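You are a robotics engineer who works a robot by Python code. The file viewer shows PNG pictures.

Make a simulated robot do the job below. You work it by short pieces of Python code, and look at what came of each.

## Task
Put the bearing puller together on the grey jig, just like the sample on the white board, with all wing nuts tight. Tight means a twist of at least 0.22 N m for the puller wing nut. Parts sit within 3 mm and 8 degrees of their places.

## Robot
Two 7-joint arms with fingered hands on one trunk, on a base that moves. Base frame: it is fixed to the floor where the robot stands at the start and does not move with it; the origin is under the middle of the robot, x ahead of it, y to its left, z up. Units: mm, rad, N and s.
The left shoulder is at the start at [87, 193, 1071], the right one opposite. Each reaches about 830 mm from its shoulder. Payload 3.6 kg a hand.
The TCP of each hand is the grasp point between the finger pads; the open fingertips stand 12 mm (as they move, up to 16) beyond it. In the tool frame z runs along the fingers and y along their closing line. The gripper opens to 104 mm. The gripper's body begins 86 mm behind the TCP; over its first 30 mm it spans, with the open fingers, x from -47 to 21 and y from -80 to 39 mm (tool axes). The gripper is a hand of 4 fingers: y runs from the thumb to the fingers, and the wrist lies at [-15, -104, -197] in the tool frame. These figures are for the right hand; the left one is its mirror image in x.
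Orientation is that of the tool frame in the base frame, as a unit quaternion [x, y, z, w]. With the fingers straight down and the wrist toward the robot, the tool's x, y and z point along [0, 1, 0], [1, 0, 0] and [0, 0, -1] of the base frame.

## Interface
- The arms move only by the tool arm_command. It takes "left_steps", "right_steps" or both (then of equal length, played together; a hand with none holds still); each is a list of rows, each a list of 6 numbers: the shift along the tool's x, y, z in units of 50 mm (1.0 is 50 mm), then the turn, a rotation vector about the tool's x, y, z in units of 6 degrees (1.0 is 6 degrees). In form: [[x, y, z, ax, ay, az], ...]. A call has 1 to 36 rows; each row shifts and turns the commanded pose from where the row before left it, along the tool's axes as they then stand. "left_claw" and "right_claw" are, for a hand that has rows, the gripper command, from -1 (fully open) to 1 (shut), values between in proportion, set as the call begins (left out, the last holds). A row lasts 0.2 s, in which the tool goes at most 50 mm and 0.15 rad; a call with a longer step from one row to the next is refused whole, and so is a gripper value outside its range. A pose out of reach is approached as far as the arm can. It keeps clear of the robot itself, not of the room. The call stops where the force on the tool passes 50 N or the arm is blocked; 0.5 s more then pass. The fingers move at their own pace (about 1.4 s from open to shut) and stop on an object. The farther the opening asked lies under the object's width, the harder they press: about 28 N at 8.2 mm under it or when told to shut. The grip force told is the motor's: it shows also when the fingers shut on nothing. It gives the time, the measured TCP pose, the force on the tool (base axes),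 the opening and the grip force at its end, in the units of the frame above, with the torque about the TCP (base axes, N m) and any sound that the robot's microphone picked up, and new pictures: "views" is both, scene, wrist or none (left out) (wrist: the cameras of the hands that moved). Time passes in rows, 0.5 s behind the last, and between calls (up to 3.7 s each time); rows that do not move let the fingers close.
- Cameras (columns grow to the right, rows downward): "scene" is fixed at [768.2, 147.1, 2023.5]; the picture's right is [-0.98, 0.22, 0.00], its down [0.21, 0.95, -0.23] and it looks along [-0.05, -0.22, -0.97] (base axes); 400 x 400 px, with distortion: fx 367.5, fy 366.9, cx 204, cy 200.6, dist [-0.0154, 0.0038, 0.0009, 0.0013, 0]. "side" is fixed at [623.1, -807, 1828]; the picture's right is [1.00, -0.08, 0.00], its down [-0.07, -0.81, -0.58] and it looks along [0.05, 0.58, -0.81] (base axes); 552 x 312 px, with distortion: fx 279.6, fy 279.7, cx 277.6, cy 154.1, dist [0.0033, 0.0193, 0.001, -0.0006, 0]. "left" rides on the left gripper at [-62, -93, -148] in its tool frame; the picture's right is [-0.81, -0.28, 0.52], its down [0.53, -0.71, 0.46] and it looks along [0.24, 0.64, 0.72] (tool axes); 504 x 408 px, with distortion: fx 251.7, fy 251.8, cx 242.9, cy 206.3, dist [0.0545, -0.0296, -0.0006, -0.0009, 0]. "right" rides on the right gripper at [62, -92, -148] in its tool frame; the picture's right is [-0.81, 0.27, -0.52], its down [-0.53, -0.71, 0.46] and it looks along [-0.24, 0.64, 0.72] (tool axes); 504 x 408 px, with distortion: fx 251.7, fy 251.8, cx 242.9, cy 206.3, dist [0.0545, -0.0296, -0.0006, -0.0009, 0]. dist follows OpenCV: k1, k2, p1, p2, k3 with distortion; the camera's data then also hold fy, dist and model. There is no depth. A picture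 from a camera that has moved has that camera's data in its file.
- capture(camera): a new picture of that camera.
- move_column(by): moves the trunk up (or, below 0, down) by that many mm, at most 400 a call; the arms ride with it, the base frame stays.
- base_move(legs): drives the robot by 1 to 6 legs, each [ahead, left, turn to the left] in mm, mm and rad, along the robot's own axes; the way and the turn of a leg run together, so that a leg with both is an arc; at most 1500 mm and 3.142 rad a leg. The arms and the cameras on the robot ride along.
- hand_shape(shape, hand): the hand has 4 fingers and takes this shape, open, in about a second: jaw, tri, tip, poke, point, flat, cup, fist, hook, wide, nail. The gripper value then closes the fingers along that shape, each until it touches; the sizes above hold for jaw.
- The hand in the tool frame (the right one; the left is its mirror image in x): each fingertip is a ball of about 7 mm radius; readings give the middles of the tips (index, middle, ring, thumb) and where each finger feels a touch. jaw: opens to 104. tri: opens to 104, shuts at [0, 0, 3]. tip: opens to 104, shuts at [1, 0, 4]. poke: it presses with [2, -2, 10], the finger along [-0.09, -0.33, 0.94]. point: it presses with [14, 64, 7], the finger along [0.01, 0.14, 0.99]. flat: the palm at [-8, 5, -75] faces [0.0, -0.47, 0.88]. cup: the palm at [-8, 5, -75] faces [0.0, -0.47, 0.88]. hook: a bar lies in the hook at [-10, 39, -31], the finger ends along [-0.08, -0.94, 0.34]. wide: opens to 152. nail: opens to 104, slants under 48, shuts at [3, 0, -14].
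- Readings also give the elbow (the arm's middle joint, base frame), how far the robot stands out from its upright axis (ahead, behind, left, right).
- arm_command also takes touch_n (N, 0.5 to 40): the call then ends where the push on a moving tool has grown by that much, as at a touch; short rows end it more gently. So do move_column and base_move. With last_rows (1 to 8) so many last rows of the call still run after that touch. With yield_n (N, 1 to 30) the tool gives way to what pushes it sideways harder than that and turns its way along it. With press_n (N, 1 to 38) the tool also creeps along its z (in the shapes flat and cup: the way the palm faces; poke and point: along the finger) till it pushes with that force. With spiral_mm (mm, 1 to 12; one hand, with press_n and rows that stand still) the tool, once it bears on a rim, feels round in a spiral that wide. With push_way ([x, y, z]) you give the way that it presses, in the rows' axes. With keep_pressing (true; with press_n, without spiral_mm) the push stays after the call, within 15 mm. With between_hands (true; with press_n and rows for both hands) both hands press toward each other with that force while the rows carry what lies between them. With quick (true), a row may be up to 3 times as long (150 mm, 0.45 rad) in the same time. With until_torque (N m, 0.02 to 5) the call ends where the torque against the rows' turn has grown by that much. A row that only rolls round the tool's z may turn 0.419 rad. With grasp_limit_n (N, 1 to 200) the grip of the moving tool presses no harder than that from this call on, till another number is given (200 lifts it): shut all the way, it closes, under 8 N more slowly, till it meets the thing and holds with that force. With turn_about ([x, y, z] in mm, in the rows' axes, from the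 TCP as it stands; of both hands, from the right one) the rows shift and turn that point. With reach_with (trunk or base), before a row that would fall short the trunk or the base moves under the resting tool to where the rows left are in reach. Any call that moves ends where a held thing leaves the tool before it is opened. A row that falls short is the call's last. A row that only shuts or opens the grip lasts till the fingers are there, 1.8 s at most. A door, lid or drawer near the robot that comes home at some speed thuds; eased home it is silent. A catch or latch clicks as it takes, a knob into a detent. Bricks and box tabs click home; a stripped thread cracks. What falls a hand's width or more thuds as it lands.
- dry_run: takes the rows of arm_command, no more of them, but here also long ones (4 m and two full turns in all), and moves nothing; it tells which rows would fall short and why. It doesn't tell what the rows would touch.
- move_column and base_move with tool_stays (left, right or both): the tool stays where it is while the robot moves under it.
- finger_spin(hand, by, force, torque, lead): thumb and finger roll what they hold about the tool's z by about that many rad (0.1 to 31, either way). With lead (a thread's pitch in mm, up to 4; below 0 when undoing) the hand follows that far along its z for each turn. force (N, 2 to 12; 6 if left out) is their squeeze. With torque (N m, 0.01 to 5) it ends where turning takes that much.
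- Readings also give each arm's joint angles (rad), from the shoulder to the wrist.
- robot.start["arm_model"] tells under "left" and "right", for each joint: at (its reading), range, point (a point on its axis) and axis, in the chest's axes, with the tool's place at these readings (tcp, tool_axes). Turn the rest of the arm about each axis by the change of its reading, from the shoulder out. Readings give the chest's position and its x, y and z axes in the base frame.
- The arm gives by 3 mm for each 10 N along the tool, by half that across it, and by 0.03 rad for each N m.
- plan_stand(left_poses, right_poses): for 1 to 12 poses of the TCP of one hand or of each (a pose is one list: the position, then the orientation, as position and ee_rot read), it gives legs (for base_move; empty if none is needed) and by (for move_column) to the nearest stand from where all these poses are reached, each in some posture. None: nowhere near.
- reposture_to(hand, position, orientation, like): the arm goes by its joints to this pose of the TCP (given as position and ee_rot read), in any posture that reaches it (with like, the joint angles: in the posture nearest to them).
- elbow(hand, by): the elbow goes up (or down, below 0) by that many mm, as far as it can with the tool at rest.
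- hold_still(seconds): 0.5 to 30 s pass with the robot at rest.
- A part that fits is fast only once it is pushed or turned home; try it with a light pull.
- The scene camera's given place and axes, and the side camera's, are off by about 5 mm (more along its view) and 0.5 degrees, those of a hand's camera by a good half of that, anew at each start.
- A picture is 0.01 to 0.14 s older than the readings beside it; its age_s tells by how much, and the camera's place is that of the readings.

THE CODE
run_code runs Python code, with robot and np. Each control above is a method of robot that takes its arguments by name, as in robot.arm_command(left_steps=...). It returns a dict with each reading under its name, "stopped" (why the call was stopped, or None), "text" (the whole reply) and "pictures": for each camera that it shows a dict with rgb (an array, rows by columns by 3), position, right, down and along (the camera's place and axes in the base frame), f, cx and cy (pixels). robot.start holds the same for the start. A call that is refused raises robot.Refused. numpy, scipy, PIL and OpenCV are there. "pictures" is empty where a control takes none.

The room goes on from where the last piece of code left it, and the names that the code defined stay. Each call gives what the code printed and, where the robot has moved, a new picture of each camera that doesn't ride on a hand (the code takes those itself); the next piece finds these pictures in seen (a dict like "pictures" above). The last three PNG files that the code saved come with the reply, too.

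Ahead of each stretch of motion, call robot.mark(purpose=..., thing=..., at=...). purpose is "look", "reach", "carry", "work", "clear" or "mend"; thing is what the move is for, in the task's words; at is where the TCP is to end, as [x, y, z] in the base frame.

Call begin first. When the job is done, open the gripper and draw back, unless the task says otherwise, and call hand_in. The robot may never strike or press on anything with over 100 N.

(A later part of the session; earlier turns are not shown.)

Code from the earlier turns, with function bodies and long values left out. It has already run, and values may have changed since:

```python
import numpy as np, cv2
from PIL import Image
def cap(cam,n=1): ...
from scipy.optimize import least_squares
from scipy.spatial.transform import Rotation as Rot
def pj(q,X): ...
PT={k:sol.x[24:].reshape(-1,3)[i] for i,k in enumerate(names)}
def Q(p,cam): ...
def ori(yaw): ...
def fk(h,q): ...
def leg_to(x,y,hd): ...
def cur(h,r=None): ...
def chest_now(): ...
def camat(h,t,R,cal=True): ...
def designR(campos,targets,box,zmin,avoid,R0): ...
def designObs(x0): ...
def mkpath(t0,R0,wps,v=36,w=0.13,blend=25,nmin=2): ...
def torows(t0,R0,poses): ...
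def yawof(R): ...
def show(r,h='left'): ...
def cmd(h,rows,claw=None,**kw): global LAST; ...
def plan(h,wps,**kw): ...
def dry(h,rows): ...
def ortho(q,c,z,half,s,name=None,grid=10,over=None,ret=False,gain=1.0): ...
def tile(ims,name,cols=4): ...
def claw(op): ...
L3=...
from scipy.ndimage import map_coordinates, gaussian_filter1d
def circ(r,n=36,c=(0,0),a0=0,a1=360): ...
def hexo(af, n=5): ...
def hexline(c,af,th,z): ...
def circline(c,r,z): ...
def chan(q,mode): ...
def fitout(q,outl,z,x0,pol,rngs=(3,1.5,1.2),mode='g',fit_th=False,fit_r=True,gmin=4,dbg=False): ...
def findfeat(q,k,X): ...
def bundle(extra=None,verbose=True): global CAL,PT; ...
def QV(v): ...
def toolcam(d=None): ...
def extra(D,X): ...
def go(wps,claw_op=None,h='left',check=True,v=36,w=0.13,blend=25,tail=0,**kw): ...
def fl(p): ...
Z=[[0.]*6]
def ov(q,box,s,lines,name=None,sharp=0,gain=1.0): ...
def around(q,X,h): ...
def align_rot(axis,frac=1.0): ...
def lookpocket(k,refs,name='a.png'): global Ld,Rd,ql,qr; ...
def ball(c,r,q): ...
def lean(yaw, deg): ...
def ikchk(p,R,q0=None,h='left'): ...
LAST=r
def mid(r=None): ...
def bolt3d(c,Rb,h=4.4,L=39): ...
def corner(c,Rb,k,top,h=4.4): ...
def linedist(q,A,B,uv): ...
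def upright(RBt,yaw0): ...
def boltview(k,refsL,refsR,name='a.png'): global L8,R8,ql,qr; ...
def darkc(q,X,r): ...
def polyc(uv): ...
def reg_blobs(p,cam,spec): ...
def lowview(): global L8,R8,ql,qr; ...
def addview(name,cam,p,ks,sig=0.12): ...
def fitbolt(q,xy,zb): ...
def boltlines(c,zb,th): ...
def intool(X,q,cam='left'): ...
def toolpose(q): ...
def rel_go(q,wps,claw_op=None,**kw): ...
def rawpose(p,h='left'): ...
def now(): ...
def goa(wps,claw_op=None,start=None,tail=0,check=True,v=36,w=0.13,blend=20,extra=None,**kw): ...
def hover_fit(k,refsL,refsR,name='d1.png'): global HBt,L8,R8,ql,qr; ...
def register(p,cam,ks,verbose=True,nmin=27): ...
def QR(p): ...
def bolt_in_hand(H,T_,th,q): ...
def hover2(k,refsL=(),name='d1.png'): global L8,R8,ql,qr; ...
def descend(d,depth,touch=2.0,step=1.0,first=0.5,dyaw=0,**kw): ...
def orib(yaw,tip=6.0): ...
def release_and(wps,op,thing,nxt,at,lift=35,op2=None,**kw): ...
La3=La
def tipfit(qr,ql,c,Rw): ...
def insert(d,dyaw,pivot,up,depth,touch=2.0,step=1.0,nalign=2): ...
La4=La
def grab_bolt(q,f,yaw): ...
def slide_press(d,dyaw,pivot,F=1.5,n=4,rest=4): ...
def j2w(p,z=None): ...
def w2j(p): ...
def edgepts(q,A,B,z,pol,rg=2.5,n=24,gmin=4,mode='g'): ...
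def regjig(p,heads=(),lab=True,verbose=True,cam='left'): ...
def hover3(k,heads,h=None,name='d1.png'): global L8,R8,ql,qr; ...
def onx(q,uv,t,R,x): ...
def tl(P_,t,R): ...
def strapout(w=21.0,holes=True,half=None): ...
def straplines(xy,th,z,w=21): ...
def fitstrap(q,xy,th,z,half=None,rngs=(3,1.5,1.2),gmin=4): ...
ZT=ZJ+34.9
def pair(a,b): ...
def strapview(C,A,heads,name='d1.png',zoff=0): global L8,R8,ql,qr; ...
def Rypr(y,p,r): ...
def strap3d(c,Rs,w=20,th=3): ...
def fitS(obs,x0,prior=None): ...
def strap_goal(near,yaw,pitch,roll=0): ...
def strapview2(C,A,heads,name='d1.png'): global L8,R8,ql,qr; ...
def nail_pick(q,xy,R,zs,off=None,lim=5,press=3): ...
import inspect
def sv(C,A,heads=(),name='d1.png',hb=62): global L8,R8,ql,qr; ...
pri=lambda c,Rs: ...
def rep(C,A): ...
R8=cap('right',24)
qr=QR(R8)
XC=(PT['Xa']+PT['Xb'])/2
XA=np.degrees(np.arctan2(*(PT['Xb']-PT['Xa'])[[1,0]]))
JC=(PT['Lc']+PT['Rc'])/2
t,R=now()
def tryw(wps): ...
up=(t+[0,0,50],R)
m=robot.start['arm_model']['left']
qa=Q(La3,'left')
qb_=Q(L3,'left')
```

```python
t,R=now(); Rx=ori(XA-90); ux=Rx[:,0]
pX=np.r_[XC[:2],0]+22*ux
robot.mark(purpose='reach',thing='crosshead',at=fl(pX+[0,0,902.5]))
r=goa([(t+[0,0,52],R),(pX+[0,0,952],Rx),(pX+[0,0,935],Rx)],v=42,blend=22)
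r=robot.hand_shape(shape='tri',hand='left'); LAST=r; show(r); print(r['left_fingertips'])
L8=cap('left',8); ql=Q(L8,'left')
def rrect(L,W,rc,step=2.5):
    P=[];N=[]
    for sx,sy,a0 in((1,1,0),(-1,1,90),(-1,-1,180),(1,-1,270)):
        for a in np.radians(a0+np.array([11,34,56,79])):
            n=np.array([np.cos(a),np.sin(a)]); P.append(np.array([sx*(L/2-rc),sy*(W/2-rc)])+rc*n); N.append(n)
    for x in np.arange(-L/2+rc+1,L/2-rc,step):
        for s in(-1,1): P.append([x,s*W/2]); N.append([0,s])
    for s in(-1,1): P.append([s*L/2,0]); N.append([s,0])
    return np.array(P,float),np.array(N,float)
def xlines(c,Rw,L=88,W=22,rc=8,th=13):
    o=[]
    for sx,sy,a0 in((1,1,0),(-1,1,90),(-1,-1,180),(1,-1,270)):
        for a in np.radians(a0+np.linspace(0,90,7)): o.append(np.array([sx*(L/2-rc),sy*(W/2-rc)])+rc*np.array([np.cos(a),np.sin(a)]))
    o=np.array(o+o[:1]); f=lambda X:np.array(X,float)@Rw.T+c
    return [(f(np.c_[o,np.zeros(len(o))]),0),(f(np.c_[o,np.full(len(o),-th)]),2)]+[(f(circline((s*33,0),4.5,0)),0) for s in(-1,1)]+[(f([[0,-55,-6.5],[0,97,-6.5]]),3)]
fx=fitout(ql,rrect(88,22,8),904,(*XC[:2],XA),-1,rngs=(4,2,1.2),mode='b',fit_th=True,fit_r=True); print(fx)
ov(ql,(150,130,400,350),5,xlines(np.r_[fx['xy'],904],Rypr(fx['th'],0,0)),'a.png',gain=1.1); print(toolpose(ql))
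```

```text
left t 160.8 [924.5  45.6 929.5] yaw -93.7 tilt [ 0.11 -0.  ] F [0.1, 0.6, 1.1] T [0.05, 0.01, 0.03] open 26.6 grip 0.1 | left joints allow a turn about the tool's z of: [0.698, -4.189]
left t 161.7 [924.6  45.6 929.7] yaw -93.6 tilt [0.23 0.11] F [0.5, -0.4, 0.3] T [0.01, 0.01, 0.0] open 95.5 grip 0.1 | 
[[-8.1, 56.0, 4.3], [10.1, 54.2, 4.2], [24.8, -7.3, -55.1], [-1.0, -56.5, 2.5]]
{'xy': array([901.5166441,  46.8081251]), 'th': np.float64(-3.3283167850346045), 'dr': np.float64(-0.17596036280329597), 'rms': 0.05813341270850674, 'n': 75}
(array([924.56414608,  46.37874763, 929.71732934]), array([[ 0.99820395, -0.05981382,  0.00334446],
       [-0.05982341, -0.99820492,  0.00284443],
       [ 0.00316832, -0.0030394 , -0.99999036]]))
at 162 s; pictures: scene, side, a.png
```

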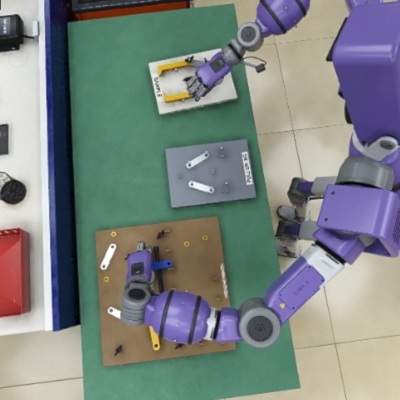

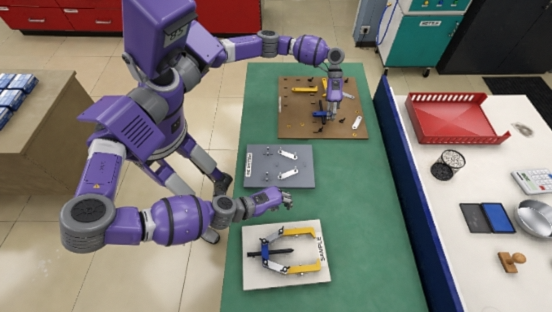

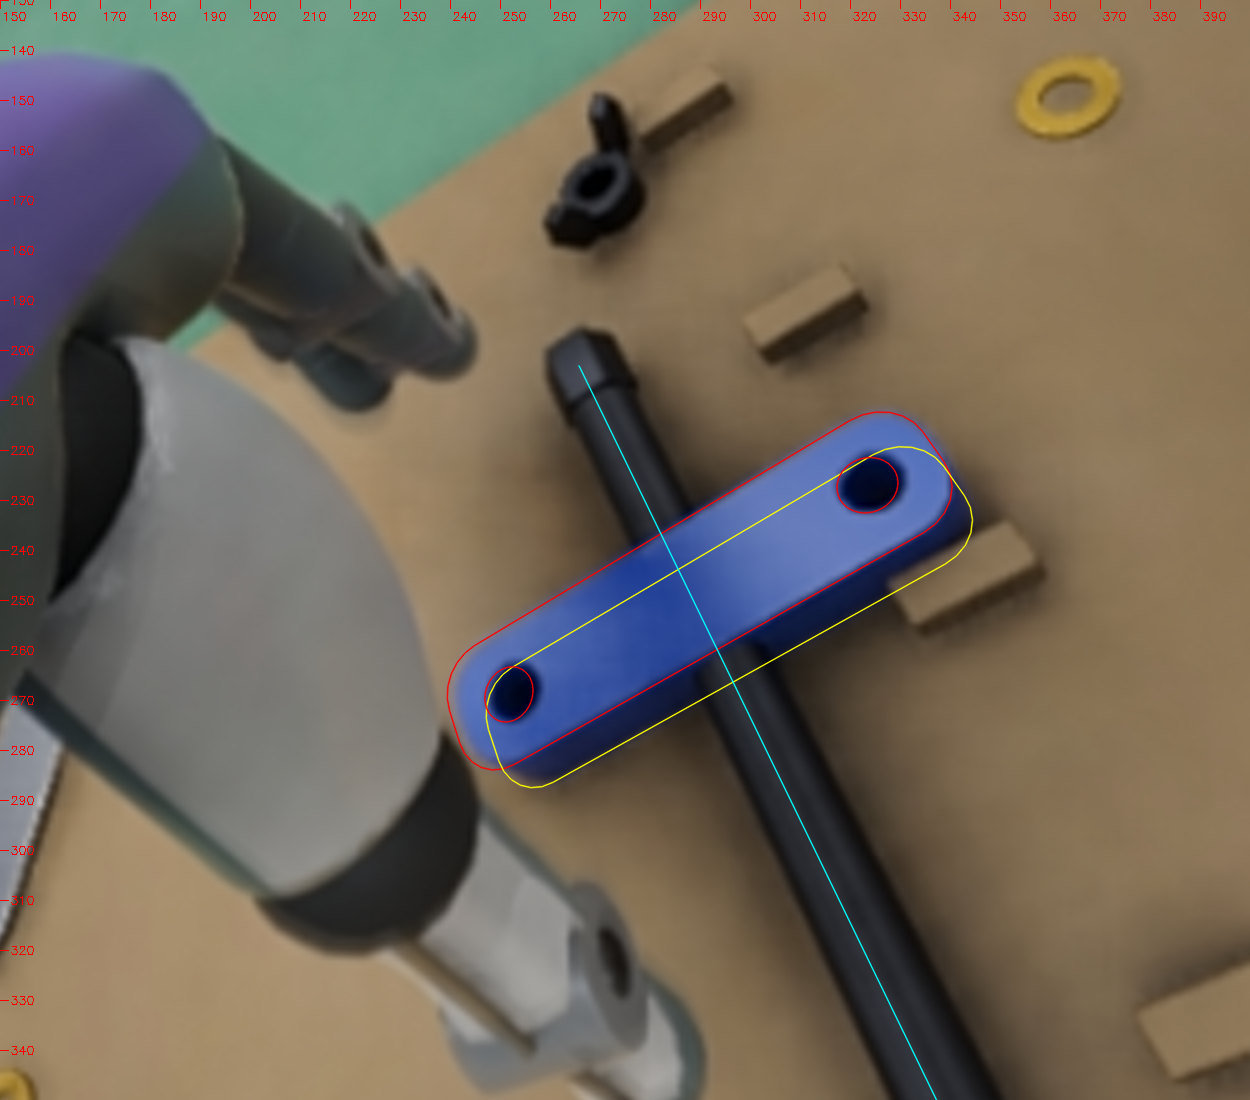

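```python
Lx=L8; qx=ql
h1=fitout(ql,circ(4.5),904,np.array(fx['xy'])-33*ux[:2],1,rngs=(2,1.5,1.2),mode='b'); h2=fitout(ql,circ(4.5),904,np.array(fx['xy'])+33*ux[:2],1,rngs=(2,1.5,1.2),mode='b'); print(h1,h2,np.linalg.norm(h1['xy']-h2['xy']))
xc=(h1['xy']+h2['xy'])/2; xa=np.degrees(np.arctan2(*(h2['xy']-h1['xy'])[::-1])); print(xc,xa)
Rx=ori(-3.3-90); pX=np.r_[xc,0]+22.5*Rx[:,0]
r=goa([(pX+[0,0,912],Rx)],38,start=toolpose(ql),v=5); print(r['left_fingertips'])
L8=cap('left',8); ql=Q(L8,'left'); t,R=toolpose(ql)
h1=fitout(ql,circ(4.5),904,xc-33*ux[:2],1,rngs=(2.5,1.5,1.2),mode='b'); print(h1,t, R.T@(np.r_[h1['xy'],904]-t))
ov(ql,(180,150,380,330),6,xlines(np.r_[h1['xy']+33*ux[:2],904],Rypr(-3.3,0,0)),'a.png',gain=1.1)
```

```text
{'xy': array([867.80934476,  48.95971885]), 'th': np.float64(0.0), 'dr': np.float64(0.21473291262232314), 'rms': 0.0893973353775141, 'n': 36} {'xy': array([933.37288255,  45.14929293]), 'th': np.float64(0.0), 'dr': np.float64(0.17621951814145775), 'rms': 0.0618666144695737, 'n': 36} 65.67417173079033
[900.59111366  47.05450589] -3.3261782298988884
left t 165.9 [924.3  42.1 915.5] yaw -93.6 tilt [0.12 0.23] F [-0.4, -0.4, -0.8] T [-0.01, 0.01, 0.0] open 36.9 grip 0.1 | left joints allow a turn about the tool's z of: [0.698, -4.189]
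[[-9.5, 25.0, 4.3], [9.1, 25.2, 2.8], [25.0, -6.1, -56.6], [-0.4, -25.3, 3.6]]
{'xy': array([868.21066495,  49.8759968 ]), 'th': np.float64(0.0), 'dr': np.float64(0.23303300895906998), 'rms': 0.06311943420298485, 'n': 36} [924.11958826  44.06722767 914.72905912] [-56.17865839  -2.32463866  10.64032946]
at 166 s; pictures: scene, side, a.png
```

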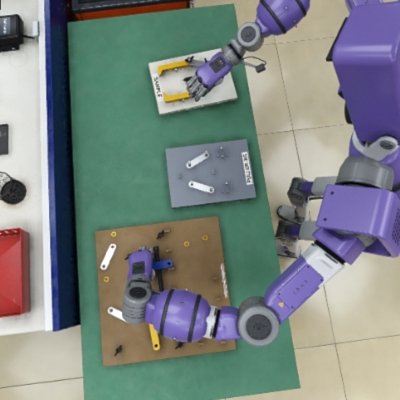

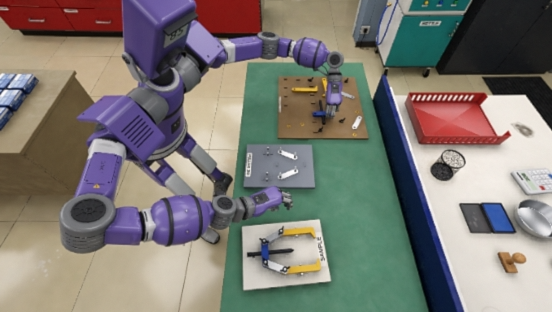

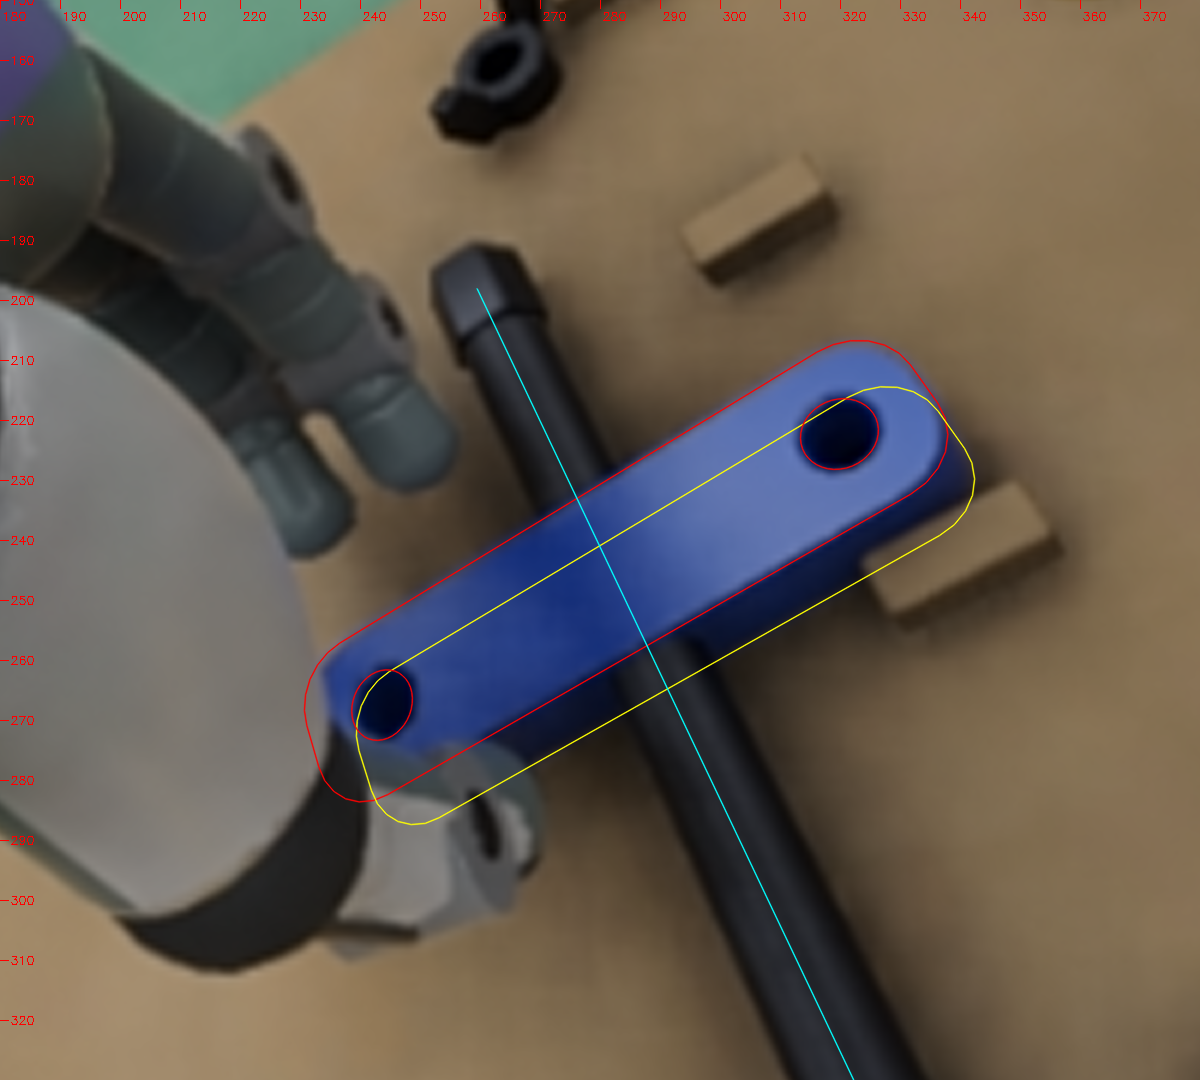

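```python
d=R@[1.0,-1.8,0]
descend(d,12.6,touch=2.0,step=3.0,first=3,dyaw=0.2)
r=cmd('left',Z*2,claw=1,grasp_limit_n=28); print(r['left_fingertips'],r.get('left_touch'))
L8=cap('left',8); ql=Q(L8,'left'); t,R=toolpose(ql)
h1=fitout(ql,circ(4.5),904,xc-33*ux[:2],1,rngs=(3,1.5,1.2),mode='b'); h2=fitout(ql,circ(4.5),904,xc+33*ux[:2],1,rngs=(3,1.5,1.2),mode='b'); print(h1,h2,t, R.T@(np.r_[h1['xy'],904]-t))
ov(ql,(180,150,380,330),6,xlines(np.r_[h1['xy']+33*ux[:2],904],Rypr(-3.3,0,0)),'a.png',gain=1.1)
```

```text
left t 167.2 [925.4  44.1 902.6] yaw -93.0 tilt [-0.01 -0.23] F [-0.3, 0.2, 0.4] T [0.01, -0.02, 0.03] open 37.4 grip 0.2 | left joints allow a turn about the tool's z of: [0.698, -4.014]
moved [  1.9   0.8 -10.2] [[-8.6, 26.2, 4.3], [9.1, 26.6, 4.3], [24.6, -7.5, -55.1], [-0.5, -26.5, 3.9]]
left t 168.7 [925.7  44.1 902.6] yaw -93.0 tilt [-0.01 -0.23] F [0.8, -0.8, 0.0] T [-0.02, -0.01, 0.03] open 14.2 grip 28.1 | left joints allow a turn about the tool's z of: [0.698, -4.014]
[[-9.0, 14.6, 4.3], [8.2, 14.9, 4.7], [25.2, -7.6, -59.5], [0.2, -16.6, 2.7]] [[-9.3, 9.7, 4.3], [7.7, 9.8, 4.6], None, [-0.2, -12.1, 3.4]]
{'xy': array([868.3911899 ,  48.11873677]), 'th': np.float64(0.0), 'dr': np.float64(0.3311699896917562), 'rms': 0.10647472533257343, 'n': 36} {'xy': array([933.84129339,  42.53559543]), 'th': np.float64(0.0), 'dr': np.float64(-0.7449730613212313), 'rms': 0.21655250063186854, 'n': 34} [926.2774668   44.85341368 904.52955627] [-57.97783524  -0.20838703   0.53945752]
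at 169 s; pictures: scene, side, a.png
```

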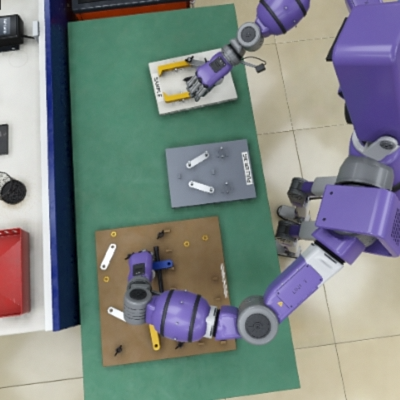

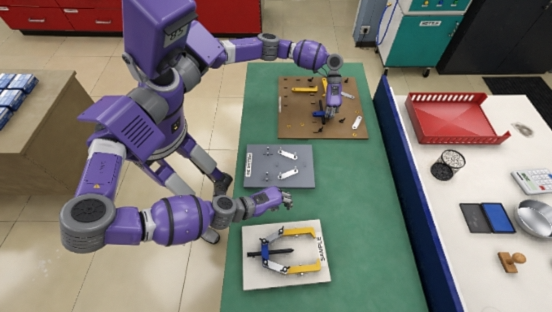

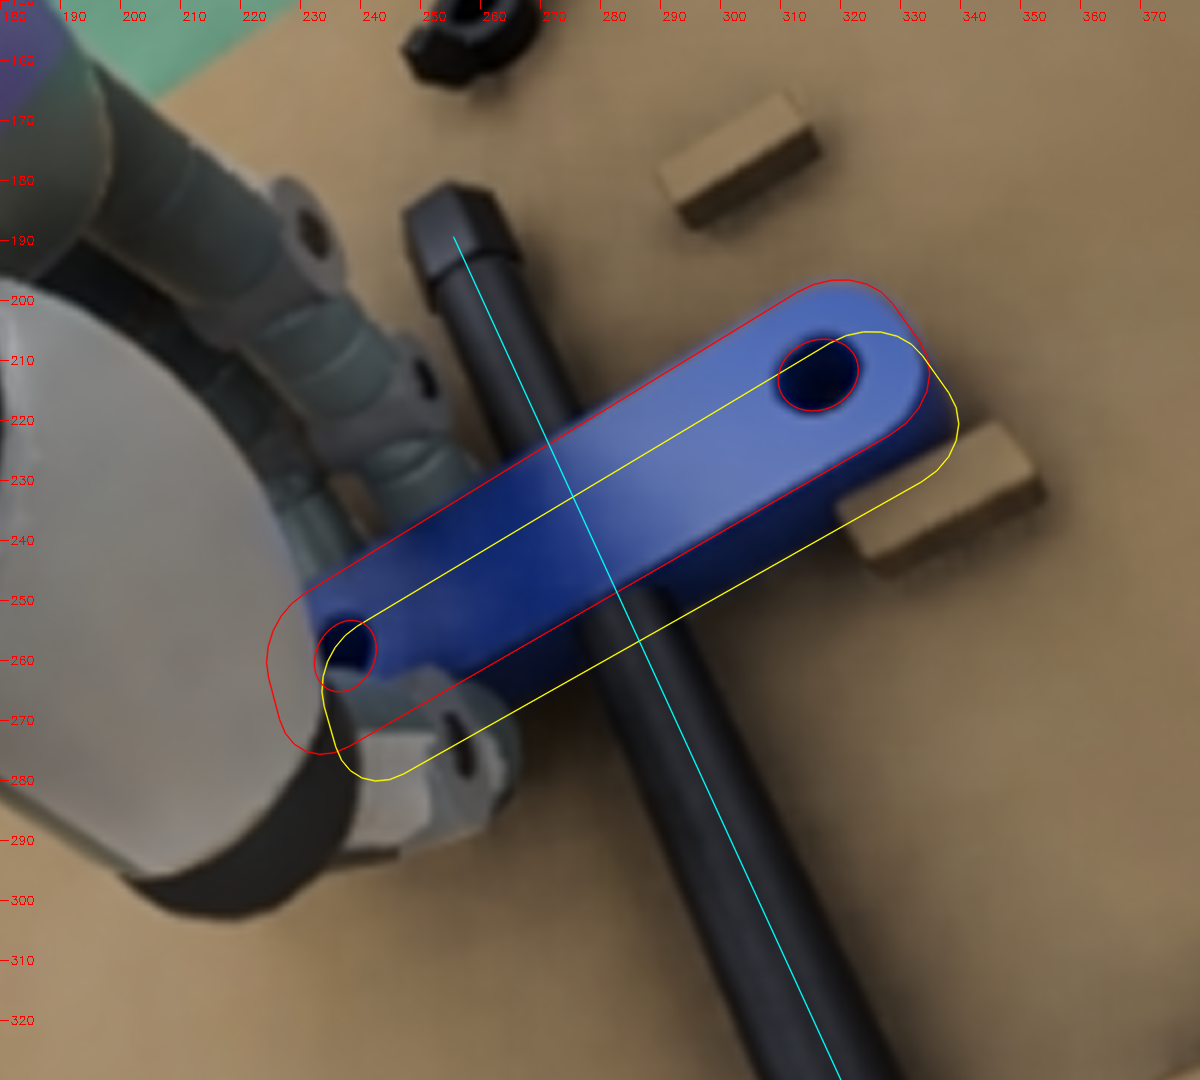

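```python
L8g=L8; qg=ql
robot.mark(purpose='carry',thing='crosshead',at=fl(np.r_[JC[:2]+[2,25],913]))
t,R=now()
r=cmd('left',torows(t,R,[(t+[0,0,k],R) for k in (4,12,24,34,40)])); print(r['left_fingertips'],r.get('left_touch'))
L8=cap('left',8); ql=Q(L8,'left')
a=ov(qg,(210,160,380,400),5,[],gain=1.2); b=ov(ql,(210,160,380,400),5,[],gain=1.2); tile([a,b],'a.png',2)
```

```text
left t 170.2 [926.2  45.  943.2] yaw -93.0 tilt [ 0.22 -0.23] F [0.2, 1.1, -3.6] T [-0.05, -0.07, 0.03] open 12.9 grip 28.0 | left joints allow a turn about the tool's z of: [0.873, -4.189]
[[-7.3, 14.0, 4.1], [7.8, 14.6, 4.1], [25.0, -4.0, -66.5], [0.2, -17.2, 2.8]] [[-7.5, 9.2, 4.0], [8.1, 9.9, 4.2], None, [0.7, -11.7, 3.0]]
at 170 s; pictures: scene, side, a.png
```

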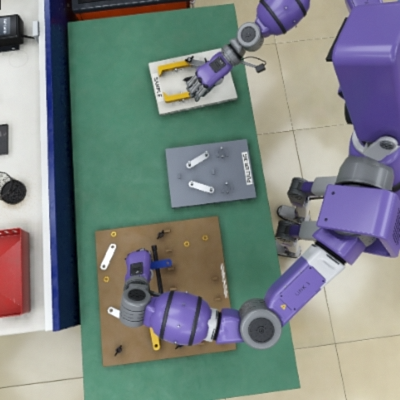

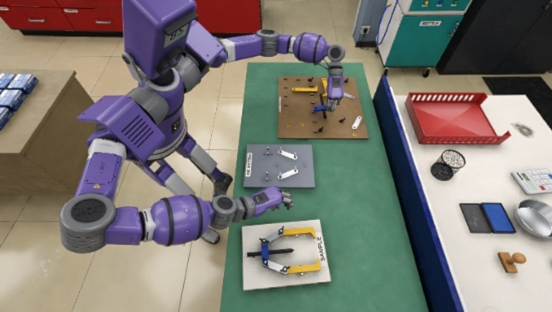

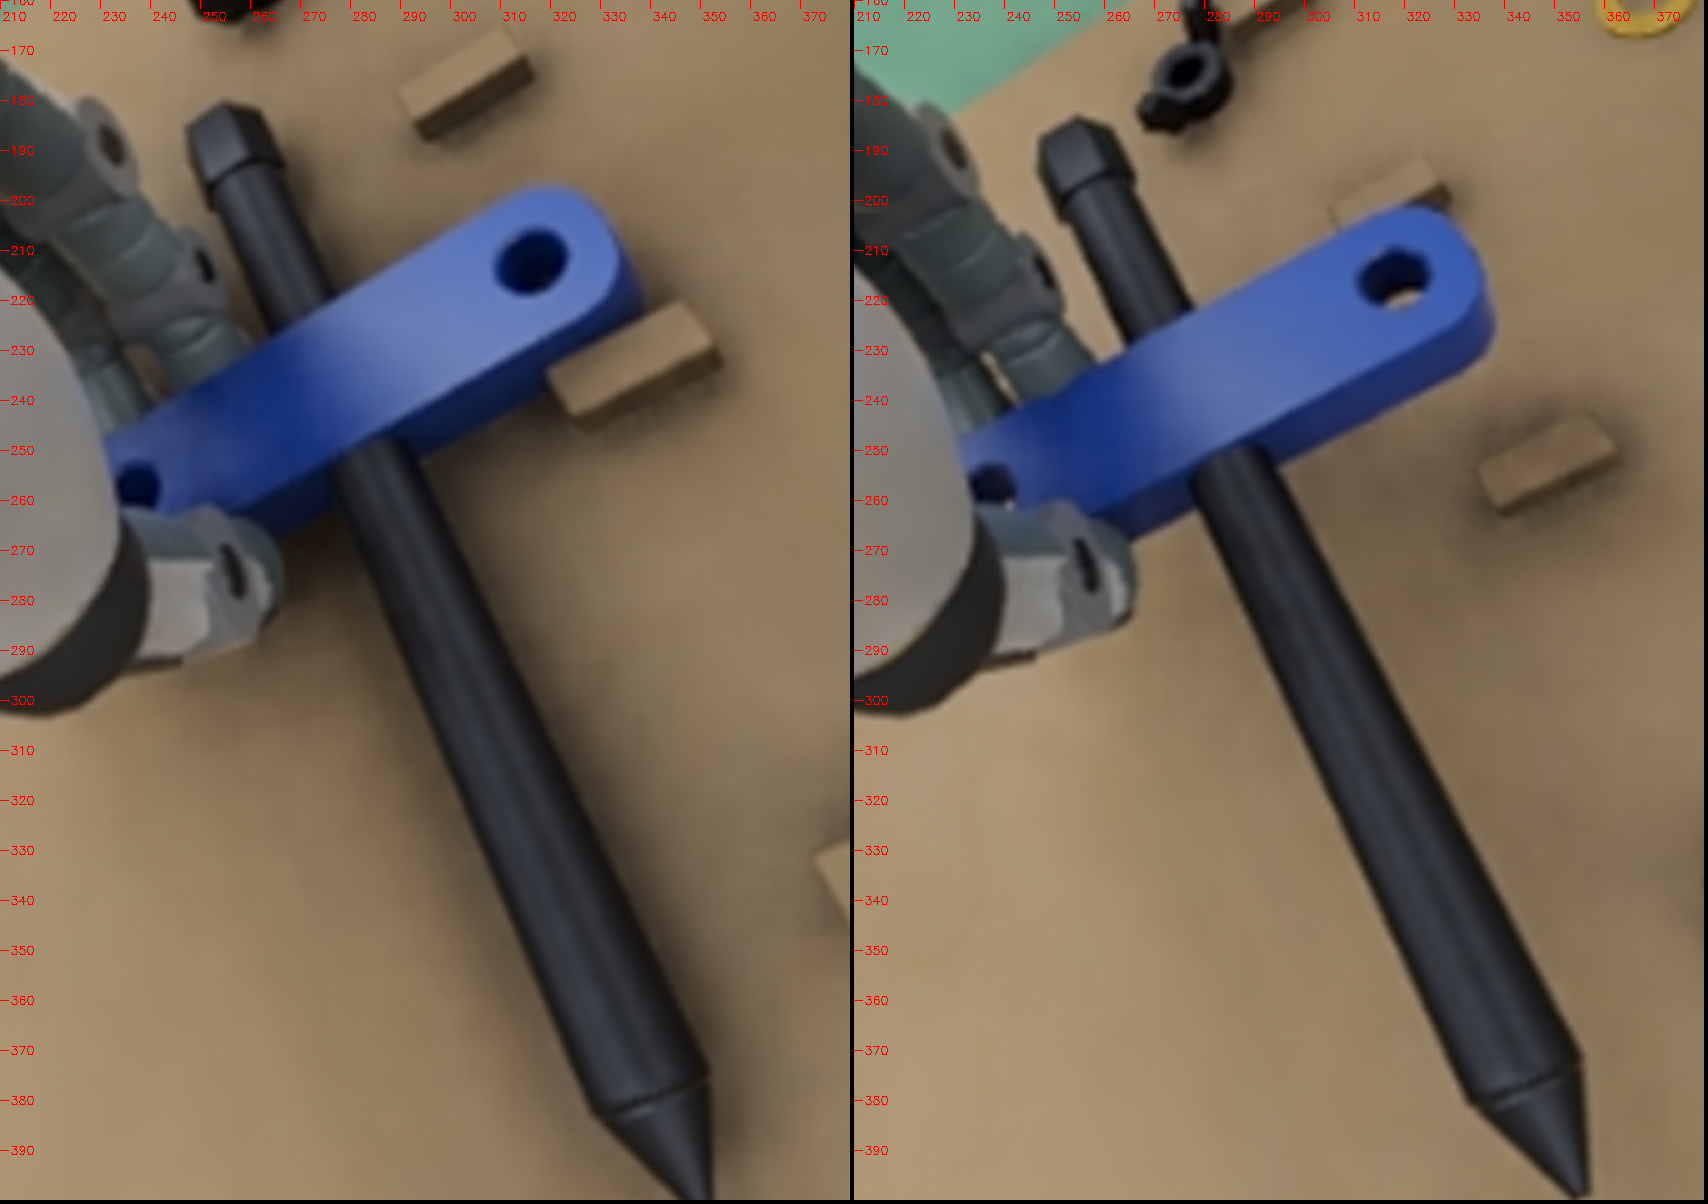

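```python
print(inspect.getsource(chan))
def track(views,curves,x0,prior=None,rngs=(4,2,1.2),npar=0,verbose=True,gmin=3):
    """curves(q,c,Rw,par)-> list of (P[n,3] world, Out[n,3] world outward dir, pol (+1 brighter outside), channel, weight)"""
    x=np.array(x0,float)
    def geo(q,x):
        out=[]
        for P,O,pol,ch,w in curves(q,x[:3],Rypr(*x[3:6]),x[6:]):
            out.append((P,O,pol,ch,w))
        return out
    for rg in rngs:
        M=[]
        for q,mask in views:
            m=[]
            for P,O,pol,ch,w in geo(q,x):
                g=chan(q,ch); uv=pj(q,P); T=O[:,3:]; tv=pj(q,P+0.3*T)-uv; n=np.c_[-tv[:,1],tv[:,0]]; n/=np.linalg.norm(n,axis=1)[:,None]+1e-9
                n*=np.sign(((pj(q,P+0.3*O[:,:3])-uv)*n).sum(1))[:,None]
                s=np.arange(-rg-.6,rg+.61,0.1); W=uv[:,None]+s[None,:,None]*n[:,None]
                pr_=map_coordinates(g,[W[...,1].ravel(),W[...,0].ravel()],order=3,mode='nearest').reshape(W.shape[:2])
                d=gaussian_filter1d(pr_,3,axis=1,order=1)*10*pol; d[:,:6]=0; d[:,-6:]=0
                k=d.argmax(1); mx=d.max(1); ok=(mx>gmin)&(k>6)&(k<len(s)-7)&(uv[:,0]>3)&(uv[:,0]<g.shape[1]-4)&(uv[:,1]>3)&(uv[:,1]<g.shape[0]-4)
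                if mask is not None: ok&=mask(uv)
                off=np.array([(lambda w_:(w_*s[max(kk-8,0):kk+9]).sum()/max(w_.sum(),1e-9))(np.clip(d[i,max(kk-8,0):kk+9]-0.6*mx[i],0,None)) for i,kk in enumerate(k)])
                m.append((uv+off[:,None]*n,n,ok*w))
            M.append(m)
        def f(x):
            r=[]
            for (q,_),m in zip(views,M):
                for (P,O,pol,ch,w),(U,n,ww) in zip(geo(q,x),m): r.append(((pj(q,P)-U)*n).sum(1)*ww/0.35)
            if prior: r.append(np.array(prior(x[:3],Rypr(*x[3:6]),x[6:])))
            return np.concatenate(r)
        s_=least_squares(f,x,loss='cauchy'); x=s_.x
    if verbose: print('n',[[int((w>0).sum()) for _,_,w in m] for m in M],'med',np.median(np.abs(s_.fun[s_.fun!=0])).round(2),'x',x.round(2),'sd',np.sqrt(np.diag(np.linalg.pinv(s_.jac.T@s_.jac))).round(2))
    return x
def cv3(P2,N2,z,c,Rw):
    P=np.c_[P2,np.full(len(P2),z)]@Rw.T+c; N=np.c_[N2,np.zeros(len(P2))]; T=np.c_[-N2[:,1],N2[:,0],np.zeros(len(P2))]
    return P,np.c_[N@Rw.T,T@Rw.T]
def cyl(q,A,B,r,n=14):
    ax=(B-A)/np.linalg.norm(B-A); C=A+np.linspace(0,1,n)[:,None]*(B-A); v=C-q['position']; v-=np.outer(v@ax,ax); D=np.linalg.norm(v,axis=1)[:,None]; v/=D; sd=np.cross(ax,v)
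    P=[];O=[]
    for s in(-1,1):
        o=s*sd*np.sqrt(1-(r/D)**2)-v*r/D; P.append(C+r*o); O.append(np.c_[o,np.tile(ax,(n,1))])
    return np.concatenate(P),np.concatenate(O)
XP=[88,22,9,6,4.6,13]
def xcurves(q,c,Rw,par):
    L,W,rc,rs,rh,th=par if len(par) else XP
    P2,N2=rrect(88,22,9); P2=P2+N2*0  # unit layout
    base=rrect(88,22,9)[0]-9*N2; base=base*[(L/2-rc)/35,(W/2-rc)/2]; P2=base+rc*N2
    keep=np.abs(P2[:,0])>8
    out=[(*cv3(P2[keep],N2[keep],0,c,Rw),-1,'bl',1.0)]
    a=np.arange(20)*np.pi/10; N=np.c_[np.cos(a),np.sin(a)]
    for s in(-1,1): out.append((*cv3(N*rh+[33*s,0],N,0,c,Rw),1,'b',1.0))
    W_=lambda X:np.array(X,float)@Rw.T+c
    out.append((*cyl(q,W_([0,20,-th/2]),W_([0,78,-th/2]),rs),1,'r',1.0))
    out.append((*cyl(q,W_([0,-40,-th/2]),W_([0,-22,-th/2]),rs,5),1,'r',1.0))
    return out
_chan=chan
def chan(q,mode):
    f=q['f32']
    if mode=='bl': return f[...,2]-0.5*f[...,0]
    if mode=='ye': return f[...,0]*0.6+f[...,1]*0.6-f[...,2]*0.8
    return _chan(q,mode)
from matplotlib.path import Path as _P
```

```text
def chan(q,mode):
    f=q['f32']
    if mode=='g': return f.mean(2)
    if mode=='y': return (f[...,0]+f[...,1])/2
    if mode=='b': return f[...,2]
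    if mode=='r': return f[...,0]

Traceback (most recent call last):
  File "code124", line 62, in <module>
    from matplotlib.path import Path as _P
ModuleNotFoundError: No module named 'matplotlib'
at 170 s; pictures: none, as the robot has not moved
```

```python
def polymask(*polys):
    m=np.ones((420,520),np.uint8)
    for p in polys: cv2.fillPoly(m,[np.array(p,np.int32)],0)
    return lambda uv:m[np.clip(uv[:,1].astype(int),0,419),np.clip(uv[:,0].astype(int),0,519)]>0
mH=polymask([(0,0),(200,150),(262,225),(262,236),(236,250),(235,259),(256,258),(270,268),(270,300),(200,420),(0,420)])
x=track([(qx,None),(qg,mH)],xcurves,[901,47,904,-3.3,0,0,*XP],prior=lambda c,Rw,p:[(p[5]-13)/0.3],rngs=(4,2,1.2)) if 0 else None
for qq,mm in((qx,None),(qg,mH)):
    x=track([(qq,mm)],xcurves,[901,46.5,904,-3.3,0,0,*XP],prior=lambda c,Rw,p:[(p[5]-13)/0.3,Rw[2,0]/0.003,Rw[2,1]/0.003],rngs=(4,2,1.2))
```

```text
Traceback (most recent call last):
  File "code125", line 8, in <module>
    x=track([(qq,mm)],xcurves,[901,46.5,904,-3.3,0,0,*XP],prior=lambda c,Rw,p:[(p[5]-13)/0.3,Rw[2,0]/0.003,Rw[2,1]/0.003],rngs=(4,2,1.2))
  File "code124", line 31, in track
    s_=least_squares(f,x,loss='cauchy'); x=s_.x
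  File "code124", line 28, in f
    for (P,O,pol,ch,w),(U,n,ww) in zip(geo(q,x),m): r.append(((pj(q,P)-U)*n).sum(1)*ww/0.35)
                                                               ~~~~~~~^~
ValueError: operands could not be broadcast together with shapes (60,2) (62,2)
at 170 s; pictures: none, as the robot has not moved
```

```python
_P0,_N0=rrect(88,22,9); _k=np.abs(_P0[:,0])>8; _B0=(_P0-9*_N0)[_k]; _N0=_N0[_k]
def xcurves(q,c,Rw,par):
    L,W,rc,rs,rh,th=par if len(par) else XP
    P2=_B0*[(L/2-rc)/35,(W/2-rc)/2]+rc*_N0
    out=[(*cv3(P2,_N0,0,c,Rw),-1,'bl',1.0)]
    a=np.arange(20)*np.pi/10; N=np.c_[np.cos(a),np.sin(a)]
    for s in(-1,1): out.append((*cv3(N*rh+[33*s,0],N,0,c,Rw),1,'b',1.0))
    W_=lambda X:np.array(X,float)@Rw.T+c
    out.append((*cyl(q,W_([0,20,-th/2]),W_([0,78,-th/2]),rs),1,'r',1.0))
    out.append((*cyl(q,W_([0,-40,-th/2]),W_([0,-22,-th/2]),rs,5),1,'r',1.0))
    return out
for qq,mm in((qx,None),(qg,mH)):
    x=track([(qq,mm)],xcurves,[901,46.5,904,-3.3,0,0,*XP],prior=lambda c,Rw,p:[(p[5]-13)/0.3,Rw[2,0]/0.003,Rw[2,1]/0.003],rngs=(4,2,1.2))
xg=x.copy(); tg,Rg_=toolpose(qg); print('in tool',Rg_.T@(x[:3]-tg))
XP=list(x[6:]); t,R=toolpose(ql)
cX=Rg_.T@(x[:3]-tg); RX=Rg_.T@Rypr(*x[3:6])
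x0=np.r_[t+R@cX,Rot.from_matrix(R@RX).as_euler('ZYX',degrees=True)]
th_pt=np.array([0.3,-11.9,3.2]); ix_pt=np.array([8,9.8,4.3])
pl_=[RX.T@(p-cX) for p in(th_pt,ix_pt)]
def xprior(c,Rw,p): return np.concatenate([(R.T@(c+Rw@a-t)-b)/[1.0,0.6,1.0] for a,b in zip(pl_,(th_pt,ix_pt))])
x=track([(ql,mH)],xcurves,x0,prior=xprior,rngs=(6,3,1.5,1.2))
ov(ql,(210,160,380,400),5,xlines(x[:3],Rypr(*x[3:]),*XP[:3]),'a.png',gain=1.2); print(R.T@(x[:3]-t))
```

```text
n [[62, 20, 20, 28, 10]] med 0.2 x [ 9.0082e+02  4.6350e+01  9.0295e+02 -3.1600e+00 -1.8000e-01 -3.0000e-02
  8.7570e+01  2.1780e+01  9.3300e+00  6.3100e+00  4.7700e+00  1.3040e+01] sd [0.1  0.26 0.47 0.07 0.21 0.18 0.44 0.12 0.49 0.05 0.06 0.29]
n [[35, 20, 5, 28, 10]] med 0.22 x [ 9.0133e+02  4.6590e+01  9.0542e+02 -3.8100e+00 -3.0000e-02  0.0000e+00
  8.7320e+01  2.1710e+01  9.1400e+00  6.2900e+00  4.8400e+00  1.3040e+01] sd [0.08 0.27 0.41 0.07 0.16 0.17 0.74 0.14 0.75 0.04 0.07 0.3 ]
in tool [-25.00294078  -0.41737922  -0.88719859]
n [[35, 18, 5, 28, 9]] med 0.22 x [ 9.0089e+02  4.6730e+01  9.4287e+02 -2.2500e+00 -6.5600e+00 -5.0000e-01] sd [0.07 0.21 0.33 0.08 0.33 0.47]
[-24.9348773    0.05838658   2.33339341]
at 170 s; pictures: a.png
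```

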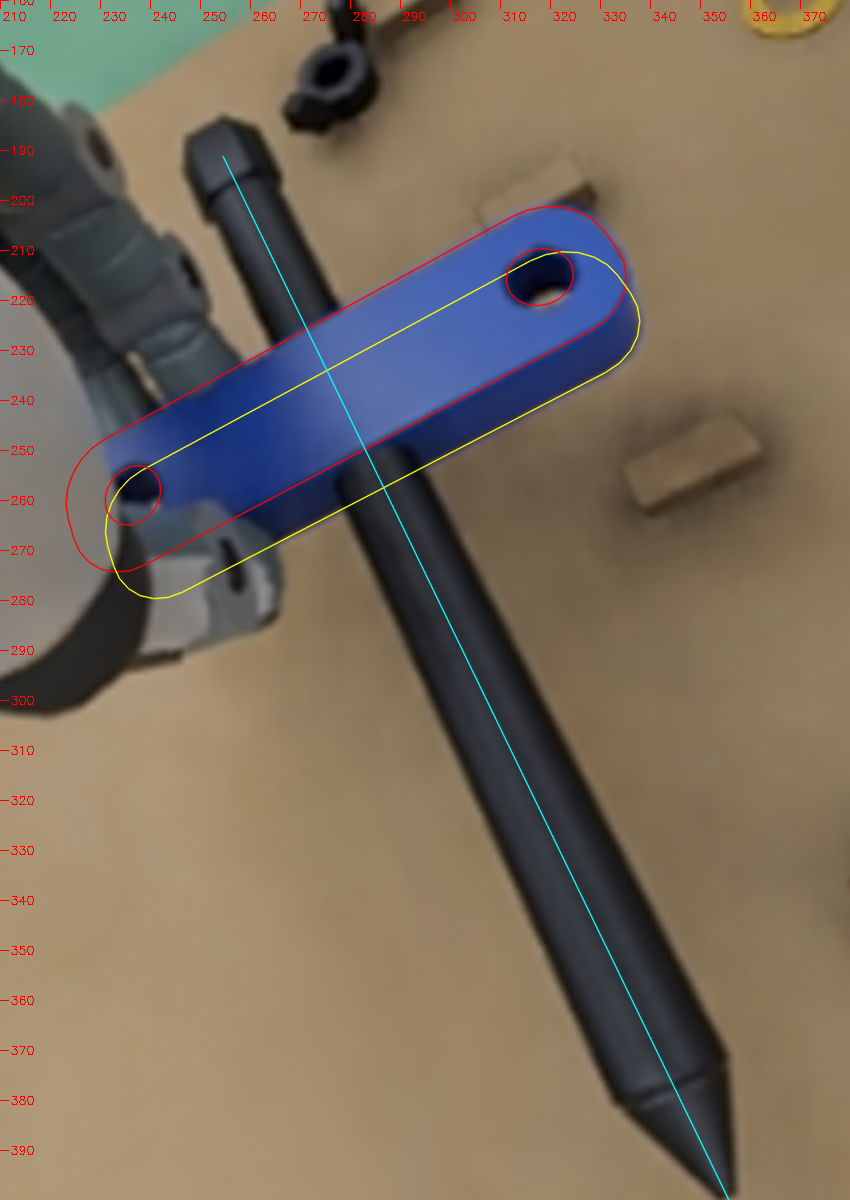

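```python
cX=R.T@(x[:3]-t); RX=R.T@Rypr(*x[3:6])
AX=np.degrees(np.arctan2(*(PT['Lc']-PT['Rc'])[[1,0]])); print(AX)
def part_goal(c,yaw,pitch=0,roll=0):
    Rt=Rypr(yaw,pitch,roll)@RX.T; return np.array(c,float)-Rt@cX,Rt
pg,Rg=part_goal([*JC[:2],ZT+13+12],AX,1.5); print(pg,np.degrees(Rg[:2,2]))
pm,Rm=part_goal([880,10,965],10,1.0)
r=goa([(pm,Rm),(pg+[0,0,10],Rg),(pg,Rg)],start=(t,R),v=36,w=0.14,blend=20); print(r['left_fingertips'],r.get('left_touch'))
def xview(rngs=(7,3,1.5,1.2),name='a.png',heads=()):
    global L8,R8,ql,qr,x,t,R,cX,RX
    L8=cap('left',8); R8=cap('right',10); ql=regjig(L8,heads); qr=QR(R8); t,R=toolpose(ql)
    x0=np.r_[t+R@cX,Rot.from_matrix(R@RX).as_euler('ZYX',degrees=True)]
    x=track([(ql,mH)],xcurves,x0,prior=xprior,rngs=rngs); c=x[:3]; Rw=Rypr(*x[3:])
    ls=xlines(c,Rw,*XP[:3])+[(circline(PT[k][:2],2.9,ZT),1) for k in('Lc','Rc')]
    tile([ov(ql,(215,165,365,300),6,ls,gain=1.2),ov(qr,(30,75,180,210),6,ls,gain=1.3,sharp=.6),ov(ql,(215,165,365,300),6,[],gain=1.2),ov(qr,(30,75,180,210),6,[],gain=1.3,sharp=.6)],name,2)
    for s,k in((-1,'Rc'),(1,'Lc')): print(k,'hole bottom - tip',(c+Rw@[33*s,0,-13]-np.r_[PT[k][:2],ZT]).round(1))
    print('in tool',(R.T@(c-t)).round(1),Rot.from_matrix(ori(0).T@np.eye(3)).as_quat()[:0],'tilt in hand',np.degrees(np.arcsin((R.T@Rw)[2,:2])).round(1))
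    cX=R.T@(c-t); RX=R.T@Rw
xview()
```

```text
84.49388016896711
[ 746.93240651 -187.99754853  956.22608929] [-1.00439382 -7.81143403]
left t 173.2 [ 744.9 -189.1  951.7] yaw -6.4 tilt [-1.15 -7.47] F [-0.4, 0.1, -3.3] T [0.1, -0.03, 0.01] open 12.4 grip 27.8 | left joints allow a turn about the tool's z of: [4.363, -1.396]
[[-7.0, 14.7, 5.4], [8.1, 13.7, 2.5], [25.0, -4.0, -66.5], [0.5, -16.2, 2.7]] [[-7.8, 11.2, 4.3], [8.4, 9.3, 2.6], None, [-0.2, -12.2, 2.4]]
reg ['far24', 'left15', 'right24'] [ 0.27  0.03 -0.85] [-0.05  0.02 -0.05] rms 0.37
n [[35, 20, 6, 28, 8]] med 0.39 x [ 743.93 -214.27  947.54   84.62   -7.32    6.42] sd [0.28 0.06 0.49 0.08 0.32 0.52]
Rc hole bottom - tip [-1.5  0.6 -1.8]
Lc hole bottom - tip [-1.7  0.1  6.6]
in tool [-23.6   1.2   9. ] [] tilt in hand [-15.   -5.8]
at 173 s; pictures: scene, side, a.png
```

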